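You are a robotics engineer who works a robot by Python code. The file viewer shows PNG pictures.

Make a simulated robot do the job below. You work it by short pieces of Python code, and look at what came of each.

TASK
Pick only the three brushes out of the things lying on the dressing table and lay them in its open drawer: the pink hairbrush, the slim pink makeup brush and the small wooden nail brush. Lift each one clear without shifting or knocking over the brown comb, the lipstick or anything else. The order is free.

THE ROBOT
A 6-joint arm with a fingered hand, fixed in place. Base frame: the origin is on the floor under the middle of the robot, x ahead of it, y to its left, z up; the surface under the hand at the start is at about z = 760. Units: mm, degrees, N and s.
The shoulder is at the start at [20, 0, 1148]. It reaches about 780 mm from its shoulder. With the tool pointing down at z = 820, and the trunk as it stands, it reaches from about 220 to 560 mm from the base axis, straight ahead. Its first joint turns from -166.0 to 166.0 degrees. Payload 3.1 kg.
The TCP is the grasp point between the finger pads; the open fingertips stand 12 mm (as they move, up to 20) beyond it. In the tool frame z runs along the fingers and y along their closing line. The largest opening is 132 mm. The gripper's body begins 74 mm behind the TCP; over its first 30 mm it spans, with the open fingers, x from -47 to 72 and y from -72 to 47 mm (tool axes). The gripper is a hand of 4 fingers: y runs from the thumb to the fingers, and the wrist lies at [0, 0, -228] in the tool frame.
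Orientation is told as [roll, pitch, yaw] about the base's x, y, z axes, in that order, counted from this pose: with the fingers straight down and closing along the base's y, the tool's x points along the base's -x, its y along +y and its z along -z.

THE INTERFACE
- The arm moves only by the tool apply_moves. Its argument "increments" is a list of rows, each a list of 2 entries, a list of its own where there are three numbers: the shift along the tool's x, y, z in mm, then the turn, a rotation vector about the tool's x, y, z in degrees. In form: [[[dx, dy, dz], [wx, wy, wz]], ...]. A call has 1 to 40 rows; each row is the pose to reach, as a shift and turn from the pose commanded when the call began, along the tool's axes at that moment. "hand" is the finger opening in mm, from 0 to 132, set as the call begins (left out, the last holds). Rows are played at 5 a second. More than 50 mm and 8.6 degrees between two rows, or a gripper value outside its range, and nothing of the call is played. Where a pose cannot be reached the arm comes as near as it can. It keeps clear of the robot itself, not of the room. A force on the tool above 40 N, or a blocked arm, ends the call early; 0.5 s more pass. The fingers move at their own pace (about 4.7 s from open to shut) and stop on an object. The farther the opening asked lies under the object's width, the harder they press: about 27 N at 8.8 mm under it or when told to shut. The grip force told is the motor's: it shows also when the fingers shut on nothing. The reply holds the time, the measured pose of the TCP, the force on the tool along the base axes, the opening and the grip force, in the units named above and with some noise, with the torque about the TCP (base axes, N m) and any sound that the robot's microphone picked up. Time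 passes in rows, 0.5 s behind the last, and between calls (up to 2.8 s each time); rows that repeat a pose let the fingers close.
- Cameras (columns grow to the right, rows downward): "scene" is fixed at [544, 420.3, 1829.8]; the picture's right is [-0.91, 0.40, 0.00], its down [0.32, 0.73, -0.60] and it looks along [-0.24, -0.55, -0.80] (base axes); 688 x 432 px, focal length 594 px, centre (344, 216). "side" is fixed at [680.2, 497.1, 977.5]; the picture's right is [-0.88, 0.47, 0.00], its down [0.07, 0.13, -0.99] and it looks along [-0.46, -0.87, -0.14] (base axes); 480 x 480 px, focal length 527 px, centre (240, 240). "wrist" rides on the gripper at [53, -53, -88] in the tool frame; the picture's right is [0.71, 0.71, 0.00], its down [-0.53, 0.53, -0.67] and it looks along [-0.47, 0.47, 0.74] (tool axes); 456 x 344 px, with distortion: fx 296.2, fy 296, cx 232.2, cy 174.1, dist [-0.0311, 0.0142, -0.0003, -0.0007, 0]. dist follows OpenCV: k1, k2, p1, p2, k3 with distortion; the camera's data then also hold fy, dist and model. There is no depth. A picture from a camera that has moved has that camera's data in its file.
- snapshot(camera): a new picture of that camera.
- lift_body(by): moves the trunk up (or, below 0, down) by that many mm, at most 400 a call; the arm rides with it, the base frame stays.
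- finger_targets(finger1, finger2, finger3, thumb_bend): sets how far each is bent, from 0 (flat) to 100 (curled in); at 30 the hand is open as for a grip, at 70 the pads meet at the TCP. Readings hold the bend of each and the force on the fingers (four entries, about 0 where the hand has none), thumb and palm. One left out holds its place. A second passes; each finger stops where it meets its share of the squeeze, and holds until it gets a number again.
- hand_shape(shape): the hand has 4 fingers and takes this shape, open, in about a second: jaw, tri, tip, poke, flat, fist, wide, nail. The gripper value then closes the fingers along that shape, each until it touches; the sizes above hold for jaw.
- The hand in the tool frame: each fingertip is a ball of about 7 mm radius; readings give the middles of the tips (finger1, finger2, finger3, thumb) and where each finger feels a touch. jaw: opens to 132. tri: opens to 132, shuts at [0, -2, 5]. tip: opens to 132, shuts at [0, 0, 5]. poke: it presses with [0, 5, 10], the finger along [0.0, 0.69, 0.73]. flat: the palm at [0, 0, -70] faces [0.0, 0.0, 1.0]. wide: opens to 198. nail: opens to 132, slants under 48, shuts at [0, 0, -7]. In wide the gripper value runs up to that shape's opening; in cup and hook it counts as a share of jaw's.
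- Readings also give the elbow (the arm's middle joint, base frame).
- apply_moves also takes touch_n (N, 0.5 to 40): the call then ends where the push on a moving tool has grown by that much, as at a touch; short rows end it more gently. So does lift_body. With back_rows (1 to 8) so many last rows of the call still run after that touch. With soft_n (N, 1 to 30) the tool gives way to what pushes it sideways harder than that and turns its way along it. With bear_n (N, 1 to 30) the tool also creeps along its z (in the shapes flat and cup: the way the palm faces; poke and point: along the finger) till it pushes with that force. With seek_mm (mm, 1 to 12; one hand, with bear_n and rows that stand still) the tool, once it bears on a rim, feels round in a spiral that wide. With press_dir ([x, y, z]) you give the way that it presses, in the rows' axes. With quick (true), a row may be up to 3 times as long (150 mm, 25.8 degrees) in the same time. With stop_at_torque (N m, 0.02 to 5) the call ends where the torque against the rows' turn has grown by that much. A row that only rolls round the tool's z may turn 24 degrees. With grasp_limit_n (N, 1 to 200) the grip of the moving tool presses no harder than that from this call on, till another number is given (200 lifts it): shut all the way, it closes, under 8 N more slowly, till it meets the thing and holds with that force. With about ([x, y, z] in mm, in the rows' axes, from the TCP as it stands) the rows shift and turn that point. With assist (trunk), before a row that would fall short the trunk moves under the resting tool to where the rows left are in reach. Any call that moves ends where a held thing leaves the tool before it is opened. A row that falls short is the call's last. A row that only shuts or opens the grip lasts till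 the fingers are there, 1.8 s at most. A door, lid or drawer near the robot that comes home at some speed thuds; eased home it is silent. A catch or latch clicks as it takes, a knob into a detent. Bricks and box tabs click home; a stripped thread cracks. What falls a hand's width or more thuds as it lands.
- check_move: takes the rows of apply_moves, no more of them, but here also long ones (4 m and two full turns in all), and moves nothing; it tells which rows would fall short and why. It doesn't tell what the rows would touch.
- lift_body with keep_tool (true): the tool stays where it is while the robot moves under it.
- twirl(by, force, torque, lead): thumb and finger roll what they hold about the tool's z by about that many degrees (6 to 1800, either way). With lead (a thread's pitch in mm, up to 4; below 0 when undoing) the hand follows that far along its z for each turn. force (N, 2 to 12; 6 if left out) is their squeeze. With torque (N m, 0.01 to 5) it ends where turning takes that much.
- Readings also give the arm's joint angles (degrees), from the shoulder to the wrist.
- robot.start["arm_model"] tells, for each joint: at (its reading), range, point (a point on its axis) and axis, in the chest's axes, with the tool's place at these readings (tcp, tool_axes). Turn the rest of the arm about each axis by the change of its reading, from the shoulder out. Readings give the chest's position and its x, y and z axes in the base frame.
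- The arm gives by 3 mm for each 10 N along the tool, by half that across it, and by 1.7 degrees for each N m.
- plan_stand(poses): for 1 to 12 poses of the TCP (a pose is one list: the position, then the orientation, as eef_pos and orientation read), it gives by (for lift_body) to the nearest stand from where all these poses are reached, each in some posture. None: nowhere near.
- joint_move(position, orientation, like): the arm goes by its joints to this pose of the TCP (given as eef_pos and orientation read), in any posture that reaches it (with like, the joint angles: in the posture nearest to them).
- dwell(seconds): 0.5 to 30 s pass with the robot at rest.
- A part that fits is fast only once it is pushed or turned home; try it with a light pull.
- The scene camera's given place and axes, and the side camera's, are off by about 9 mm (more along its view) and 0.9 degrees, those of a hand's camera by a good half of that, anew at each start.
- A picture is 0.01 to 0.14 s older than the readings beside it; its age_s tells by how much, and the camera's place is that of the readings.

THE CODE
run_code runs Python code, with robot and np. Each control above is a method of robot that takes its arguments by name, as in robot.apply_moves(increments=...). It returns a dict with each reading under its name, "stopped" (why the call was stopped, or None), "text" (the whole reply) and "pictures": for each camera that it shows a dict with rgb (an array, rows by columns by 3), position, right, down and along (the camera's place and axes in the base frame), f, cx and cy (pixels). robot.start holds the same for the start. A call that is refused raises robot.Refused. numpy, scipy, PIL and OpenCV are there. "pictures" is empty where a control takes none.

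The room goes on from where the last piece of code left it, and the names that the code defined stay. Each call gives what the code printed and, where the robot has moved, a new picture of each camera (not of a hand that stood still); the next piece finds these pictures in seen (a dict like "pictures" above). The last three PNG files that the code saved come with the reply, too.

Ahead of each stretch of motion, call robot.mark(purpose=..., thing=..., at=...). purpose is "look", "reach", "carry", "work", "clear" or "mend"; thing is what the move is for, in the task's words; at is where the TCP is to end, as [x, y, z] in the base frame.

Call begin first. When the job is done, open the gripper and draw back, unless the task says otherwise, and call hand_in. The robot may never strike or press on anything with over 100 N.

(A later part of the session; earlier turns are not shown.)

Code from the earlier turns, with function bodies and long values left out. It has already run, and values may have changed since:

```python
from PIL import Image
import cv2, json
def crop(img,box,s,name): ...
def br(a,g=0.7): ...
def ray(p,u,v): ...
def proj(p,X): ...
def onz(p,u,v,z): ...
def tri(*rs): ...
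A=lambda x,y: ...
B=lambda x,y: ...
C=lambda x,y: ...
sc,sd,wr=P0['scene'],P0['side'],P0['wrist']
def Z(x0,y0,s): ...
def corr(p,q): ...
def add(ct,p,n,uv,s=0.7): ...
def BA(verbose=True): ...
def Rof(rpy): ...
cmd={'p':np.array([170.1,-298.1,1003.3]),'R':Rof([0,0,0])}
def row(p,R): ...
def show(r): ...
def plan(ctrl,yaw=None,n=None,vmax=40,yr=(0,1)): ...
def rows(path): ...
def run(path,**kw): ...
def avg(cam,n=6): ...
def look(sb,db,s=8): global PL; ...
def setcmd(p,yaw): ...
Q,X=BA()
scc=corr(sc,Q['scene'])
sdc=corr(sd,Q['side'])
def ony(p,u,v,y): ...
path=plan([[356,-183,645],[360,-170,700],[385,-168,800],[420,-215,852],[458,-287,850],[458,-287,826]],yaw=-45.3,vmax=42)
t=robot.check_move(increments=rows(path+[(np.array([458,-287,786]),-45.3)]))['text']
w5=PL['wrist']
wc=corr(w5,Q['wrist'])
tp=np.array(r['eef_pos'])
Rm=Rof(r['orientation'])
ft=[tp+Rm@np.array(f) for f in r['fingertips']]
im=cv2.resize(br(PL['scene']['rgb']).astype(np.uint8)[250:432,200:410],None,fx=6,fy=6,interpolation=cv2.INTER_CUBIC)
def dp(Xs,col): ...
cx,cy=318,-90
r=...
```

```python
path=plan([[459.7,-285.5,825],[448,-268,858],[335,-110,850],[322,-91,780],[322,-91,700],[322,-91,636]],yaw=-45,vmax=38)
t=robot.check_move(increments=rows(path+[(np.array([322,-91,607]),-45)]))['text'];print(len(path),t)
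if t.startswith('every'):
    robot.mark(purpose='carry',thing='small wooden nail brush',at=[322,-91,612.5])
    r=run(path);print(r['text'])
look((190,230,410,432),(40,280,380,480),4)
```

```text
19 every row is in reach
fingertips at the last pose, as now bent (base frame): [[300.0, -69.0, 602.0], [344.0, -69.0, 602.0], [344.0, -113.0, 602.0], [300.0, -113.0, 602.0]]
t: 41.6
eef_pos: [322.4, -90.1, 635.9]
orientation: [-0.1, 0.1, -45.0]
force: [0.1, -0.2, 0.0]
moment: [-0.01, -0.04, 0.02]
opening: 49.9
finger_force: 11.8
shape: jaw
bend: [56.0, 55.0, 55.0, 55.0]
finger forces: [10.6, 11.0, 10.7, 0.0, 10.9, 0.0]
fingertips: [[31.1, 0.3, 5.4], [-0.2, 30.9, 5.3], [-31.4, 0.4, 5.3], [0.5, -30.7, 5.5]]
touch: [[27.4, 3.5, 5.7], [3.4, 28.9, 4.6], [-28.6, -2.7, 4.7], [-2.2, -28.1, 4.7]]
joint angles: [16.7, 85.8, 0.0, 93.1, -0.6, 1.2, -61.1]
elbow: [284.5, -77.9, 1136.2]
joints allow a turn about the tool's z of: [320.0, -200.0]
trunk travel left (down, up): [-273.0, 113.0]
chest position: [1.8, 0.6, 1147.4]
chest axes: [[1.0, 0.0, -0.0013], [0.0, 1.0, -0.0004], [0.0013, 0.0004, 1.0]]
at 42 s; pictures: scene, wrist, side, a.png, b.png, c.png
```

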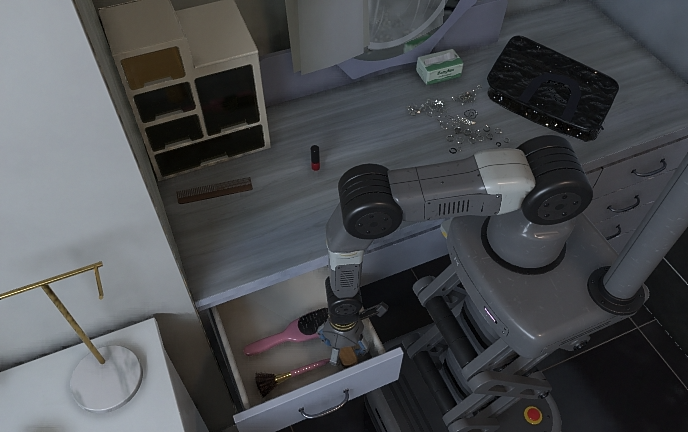

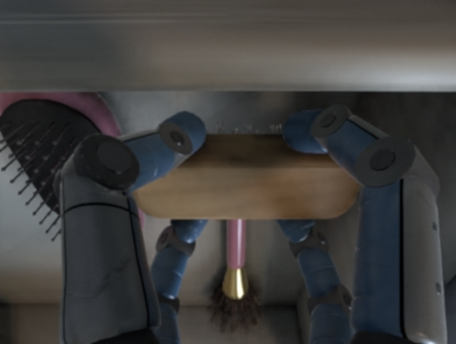

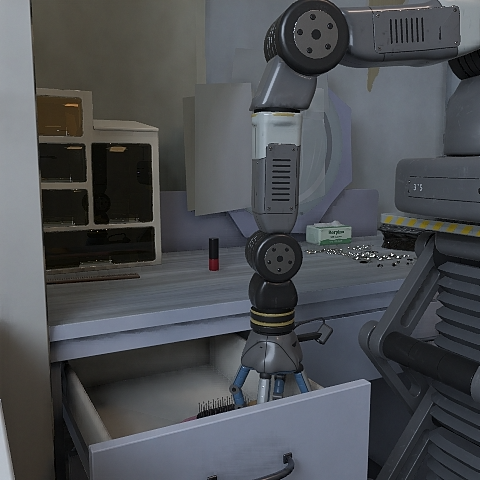

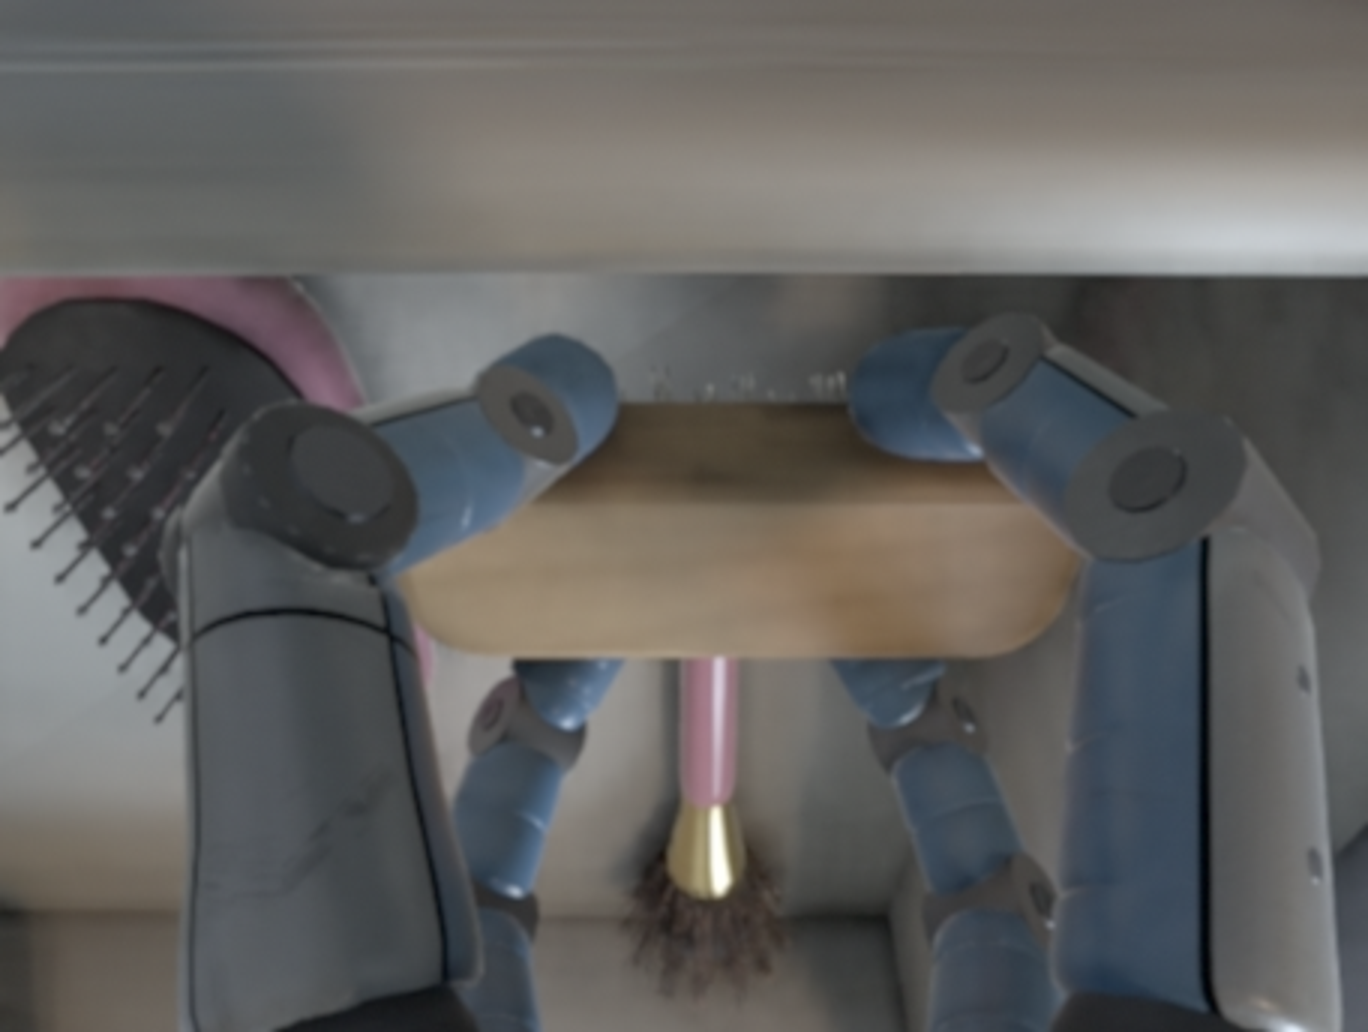

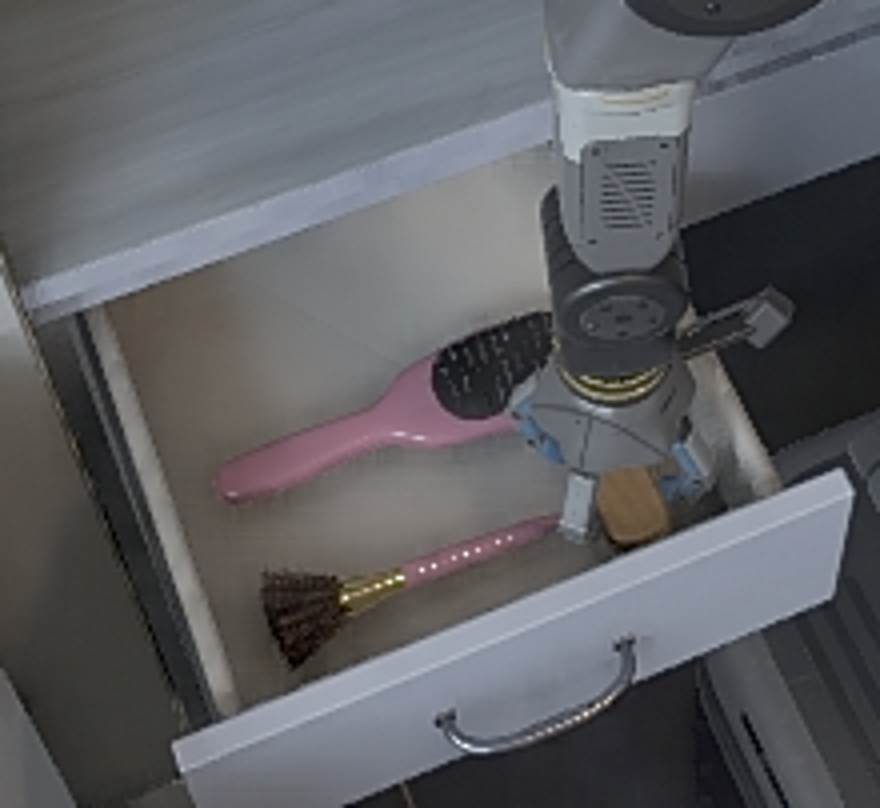

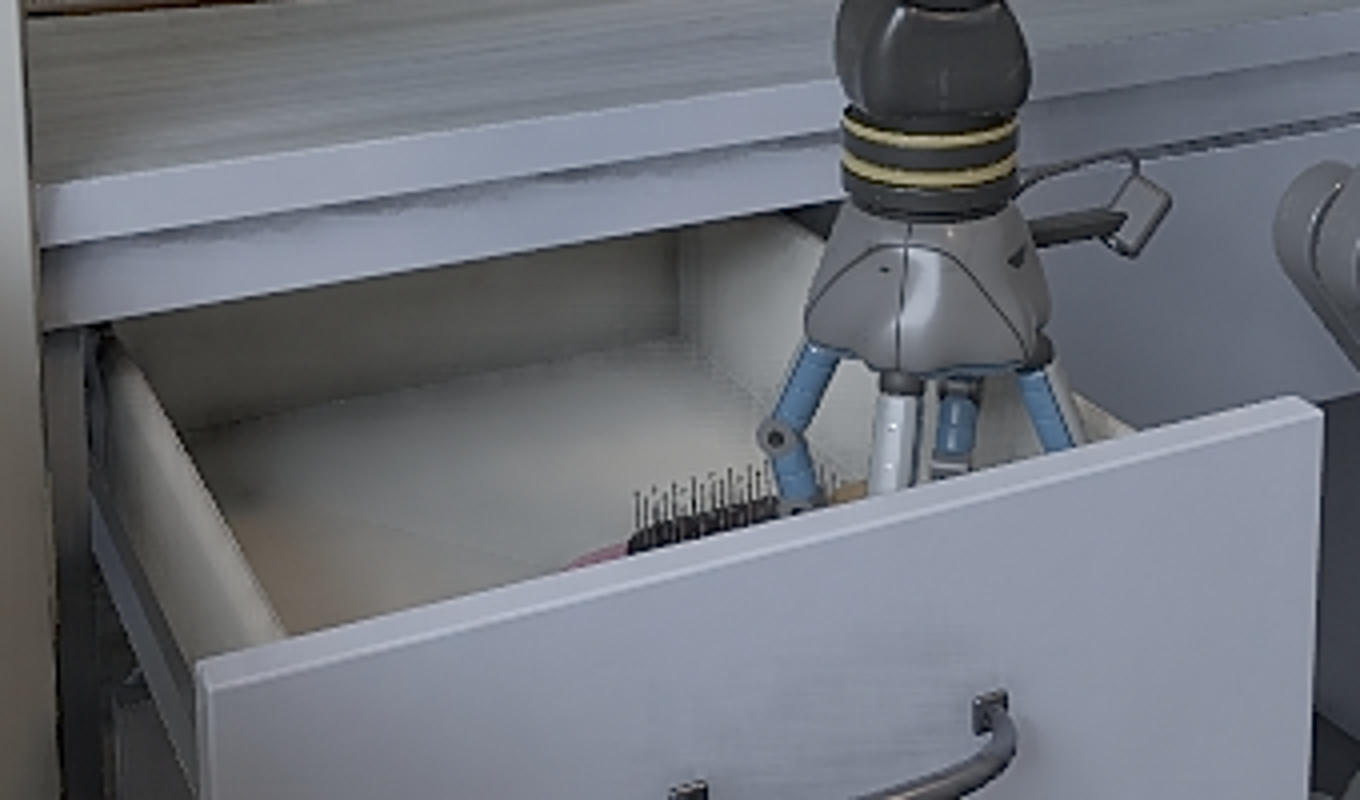

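```python
zs=[631,626,621.5,618,616,614.5,613,611.5,610,608.5,607]
r=run([(np.array([322,-91,z]),-45) for z in zs],touch_n=2);print(r['text'])
print(robot.check_move(increments=[[[0,0,0],[0,0,0]]])['text'])
```

```text
t: 43.9
eef_pos: [322.7, -91.8, 612.4]
orientation: [-0.1, 0.1, -45.0]
force: [-0.7, 0.4, 0.2]
moment: [0.0, 0.01, 0.01]
opening: 49.9
finger_force: 11.7
shape: jaw
bend: [56.0, 55.0, 55.0, 55.0]
finger forces: [11.1, 11.4, 11.0, 0.0, 11.3, 0.0]
fingertips: [[31.1, 0.3, 5.4], [-0.2, 30.9, 5.3], [-31.4, 0.4, 5.3], [0.5, -30.7, 5.5]]
touch: [[28.1, 2.8, 5.0], [2.7, 29.4, 4.7], [-29.0, -2.4, 4.9], [-2.8, -27.5, 4.8]]
joint angles: [16.7, 90.7, 0.0, 87.5, -0.6, 1.9, -61.1]
elbow: [281.9, -80.5, 1109.6]
joints allow a turn about the tool's z of: [260.0, -140.0]
trunk travel left (down, up): [-273.0, 113.0]
chest position: [1.8, 0.7, 1147.4]
chest axes: [[1.0, 0.0, -0.0012], [0.0, 1.0, -0.0004], [0.0012, 0.0004, 1.0]]
stopped in row 9: the force on the tool changed by as much as was asked; the commanded pose now lies on the row's line, as far along as the tool got
every row is in reach
fingertips at the last pose, as now bent (base frame): [[300.0, -69.0, 608.0], [344.0, -69.0, 608.0], [344.0, -113.0, 608.0], [300.0, -113.0, 608.0]]
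at 44 s; pictures: scene, wrist, side
```

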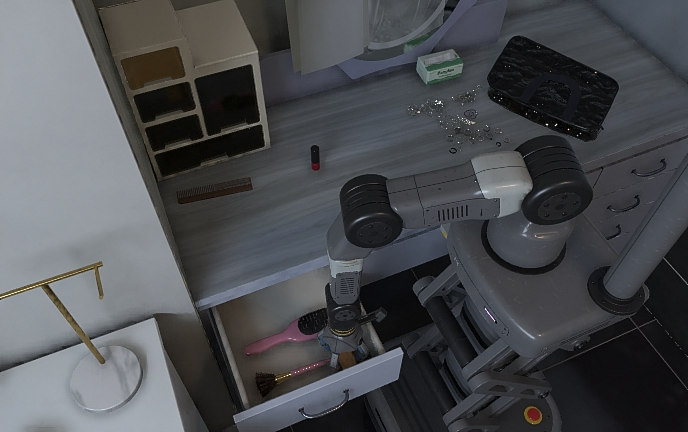

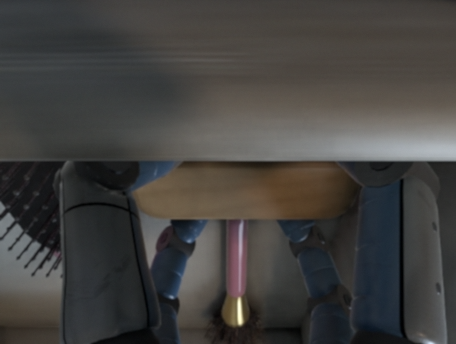

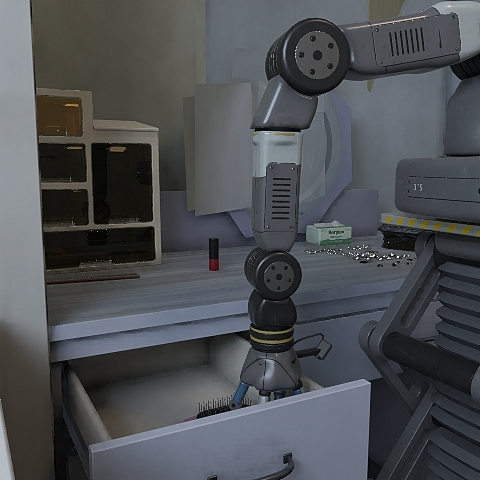

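```python
setcmd([322,-91,613],-45)
robot.mark(purpose='clear',thing='small wooden nail brush',at=[315,-170,890])
r=run([(cmd['p'],cmd['yaw'])],hand=67);print(r['opening'],r['finger forces'],r['force'],r['stopped'])
path=plan([[322,-91,660],[332,-100,780],[315,-170,890]],vmax=42)
t=robot.check_move(increments=rows(path))['text'];print(len(path),t)
if r['opening']>62 and max(r['finger forces'])<1 and t.startswith('every'):
    r=run(path,hand=85);print(r['text'])
PL={c:avg(c,6) for c in ['scene','side','wrist']}
crop(br(PL['scene']['rgb']),(150,120,450,432),4,'a.png')
crop((np.abs(PL['scene']['rgb']-sc['rgb'])*4).clip(0,255),(0,0,688,432),2,'b.png')
crop((np.abs(PL['side']['rgb']-sd['rgb'])*4).clip(0,255),(0,0,480,480),2,'c.png')
```

```text
68.3 [0.0, 0.1, 0.0, 0.0, 0.1, 0.1] [-0.1, -0.2, 0.3] None
11 every row is in reach
fingertips at the last pose, as now bent (base frame): [[286.0, -141.0, 885.0], [344.0, -141.0, 885.0], [344.0, -199.0, 885.0], [286.0, -199.0, 885.0]]
t: 47.6
eef_pos: [315.6, -168.3, 889.4]
orientation: [-0.1, 0.1, -45.0]
force: [0.3, -0.2, -0.2]
moment: [-0.01, 0.0, 0.03]
opening: 84.3
finger_force: 0.1
shape: jaw
bend: [44.0, 44.0, 45.0, 45.0]
finger forces: [0.0, 0.0, 0.2, 0.0, 0.1, 0.1]
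fingertips: [[49.2, 0.3, 5.6], [-0.5, 48.8, 4.6], [-48.8, 0.3, 5.8], [-0.1, -48.9, 4.2]]
joint angles: [29.8, 36.9, 0.0, 117.1, 0.0, 26.0, -74.8]
elbow: [188.2, -94.7, 1346.4]
joints allow a turn about the tool's z of: [240.0, -90.0]
trunk travel left (down, up): [-273.0, 113.0]
chest position: [1.5, 0.5, 1147.4]
chest axes: [[1.0, 0.0, -0.001], [0.0, 1.0, -0.0002], [0.001, 0.0002, 1.0]]
at 48 s; pictures: scene, wrist, side, a.png, b.png, c.png
```

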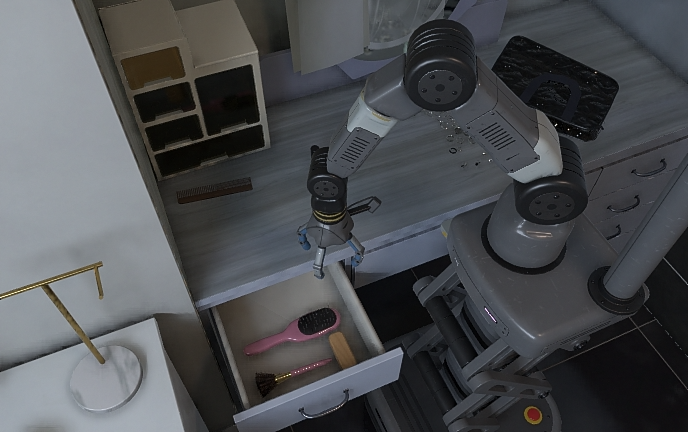

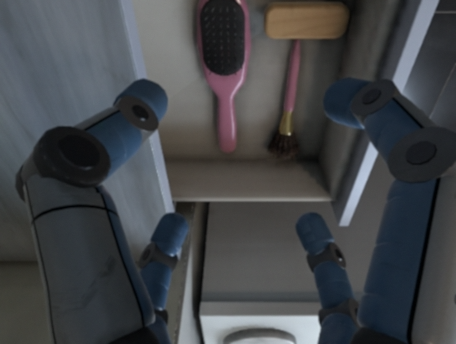

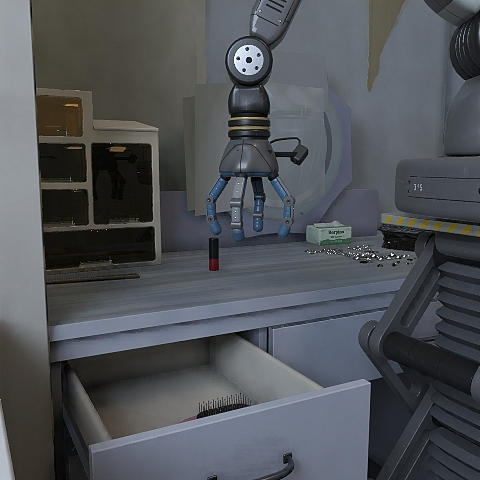

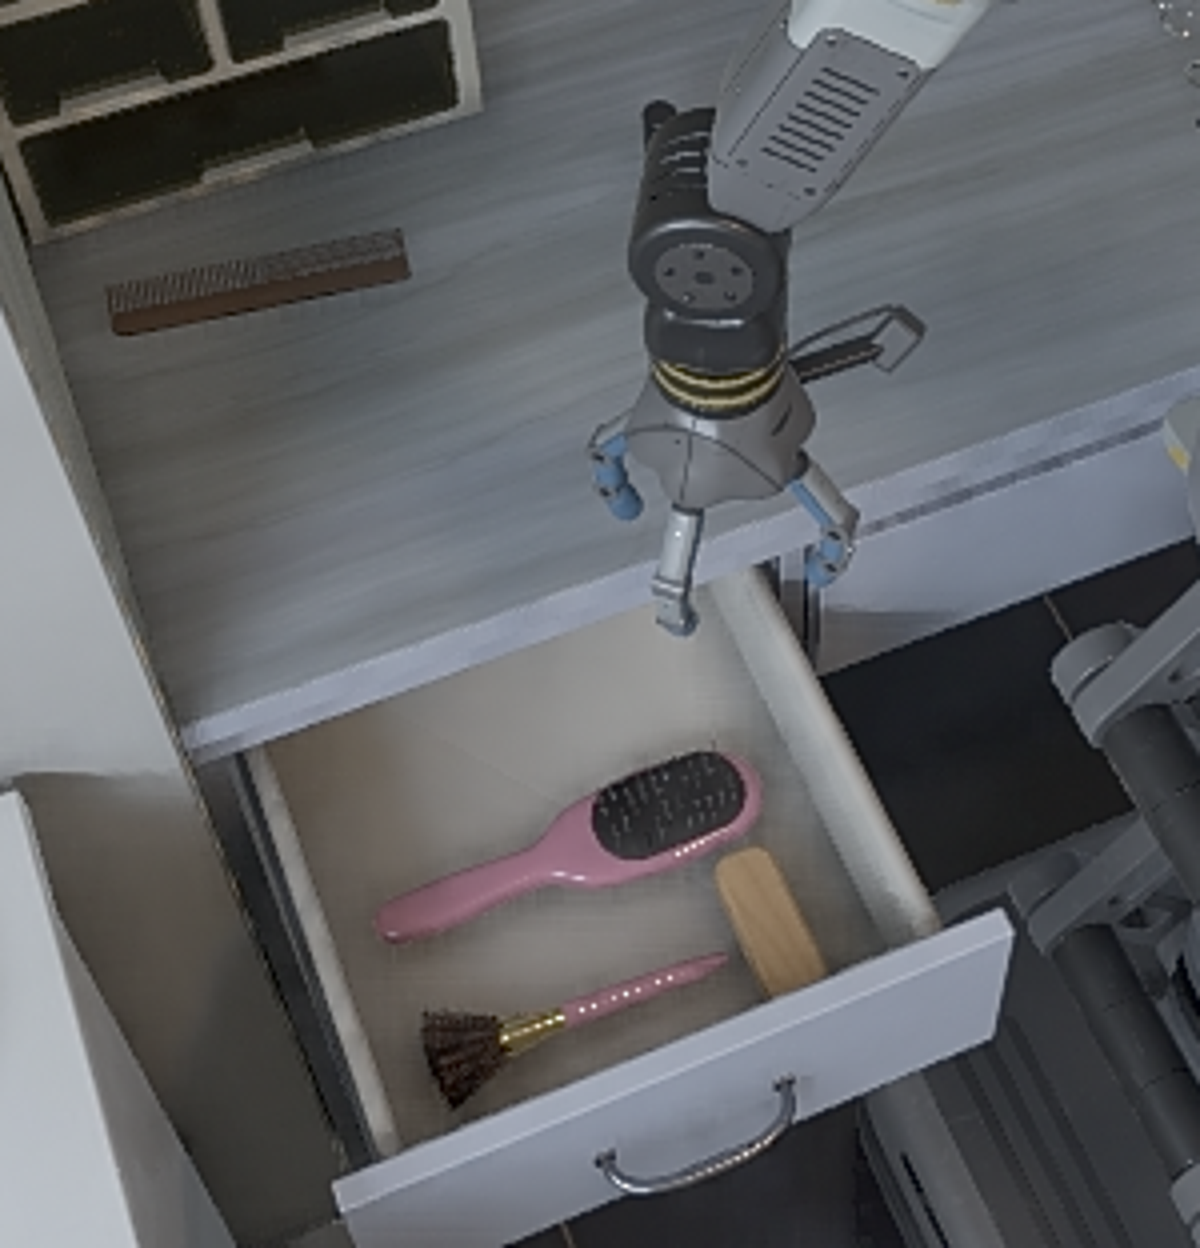

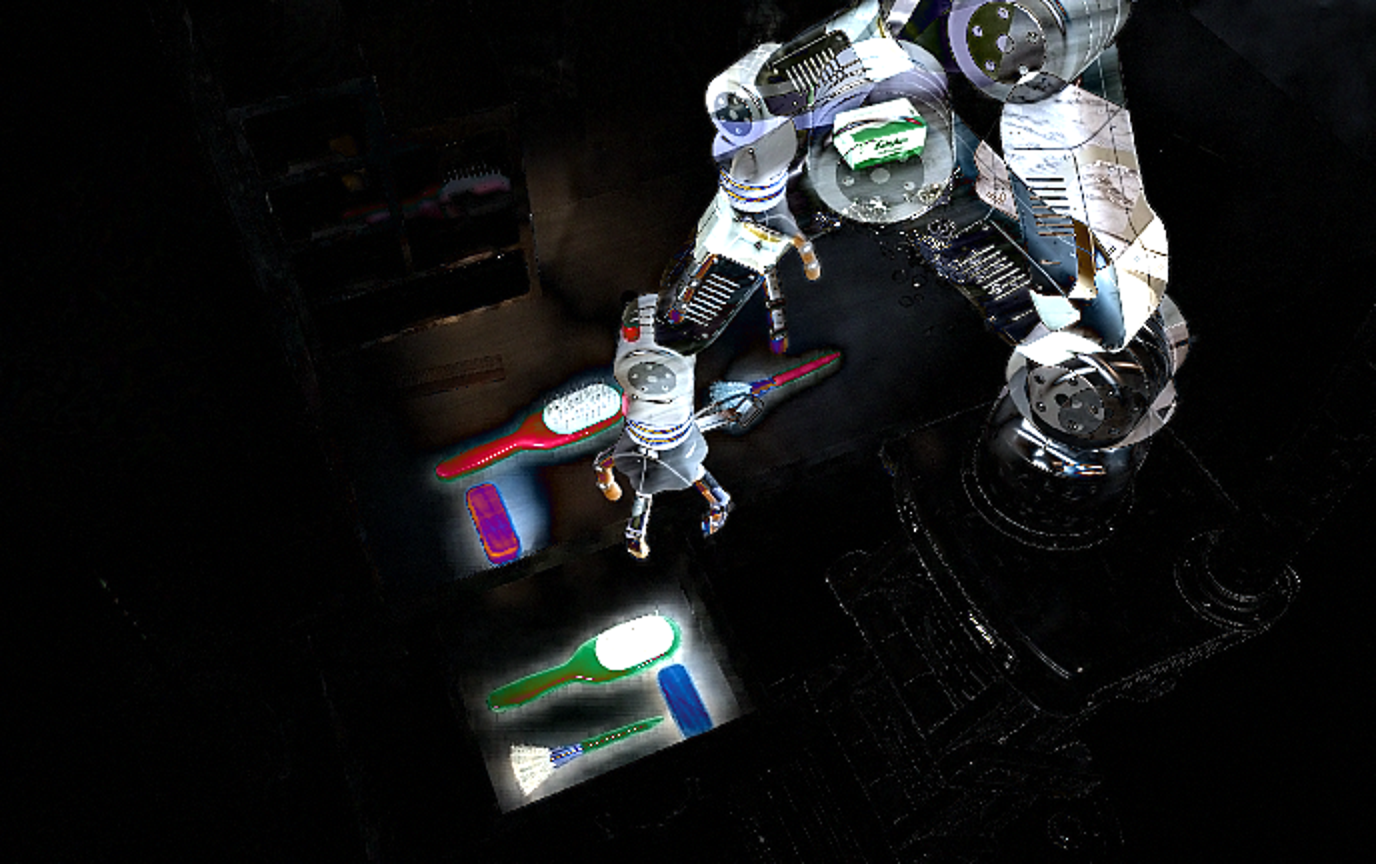

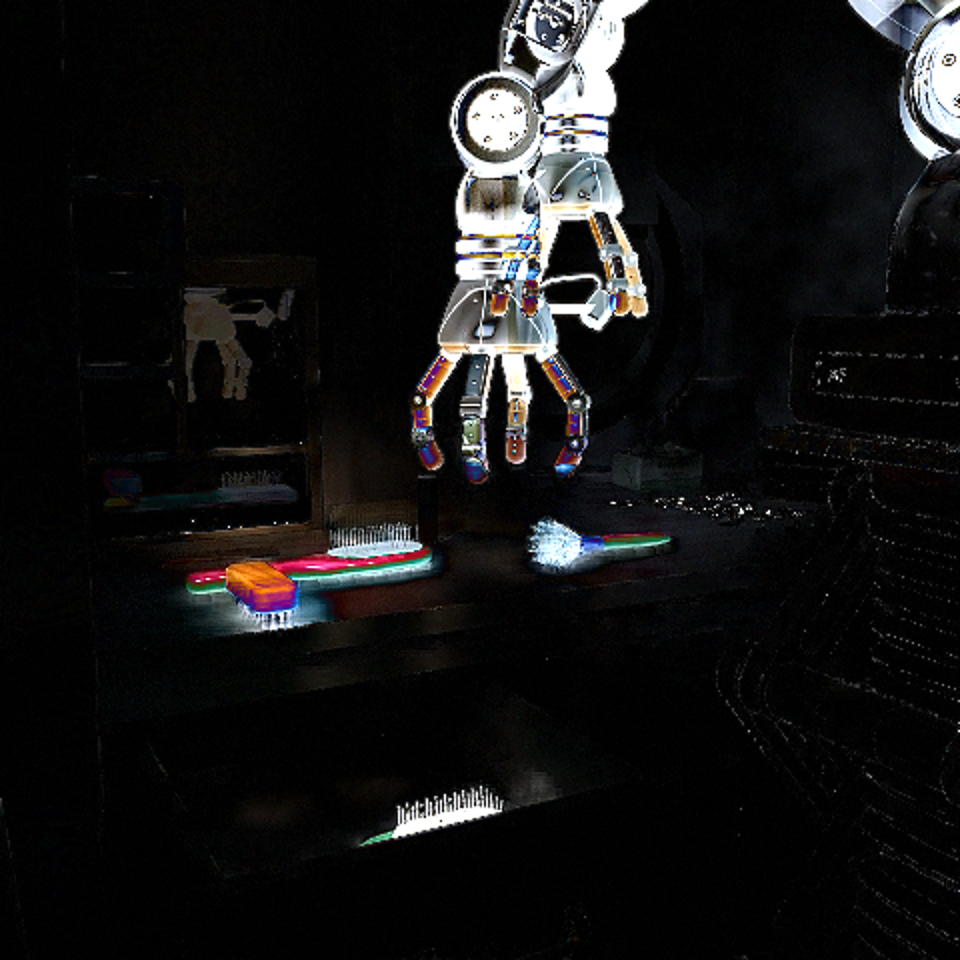

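Request:
hand_in()

```text
Handed in.
```

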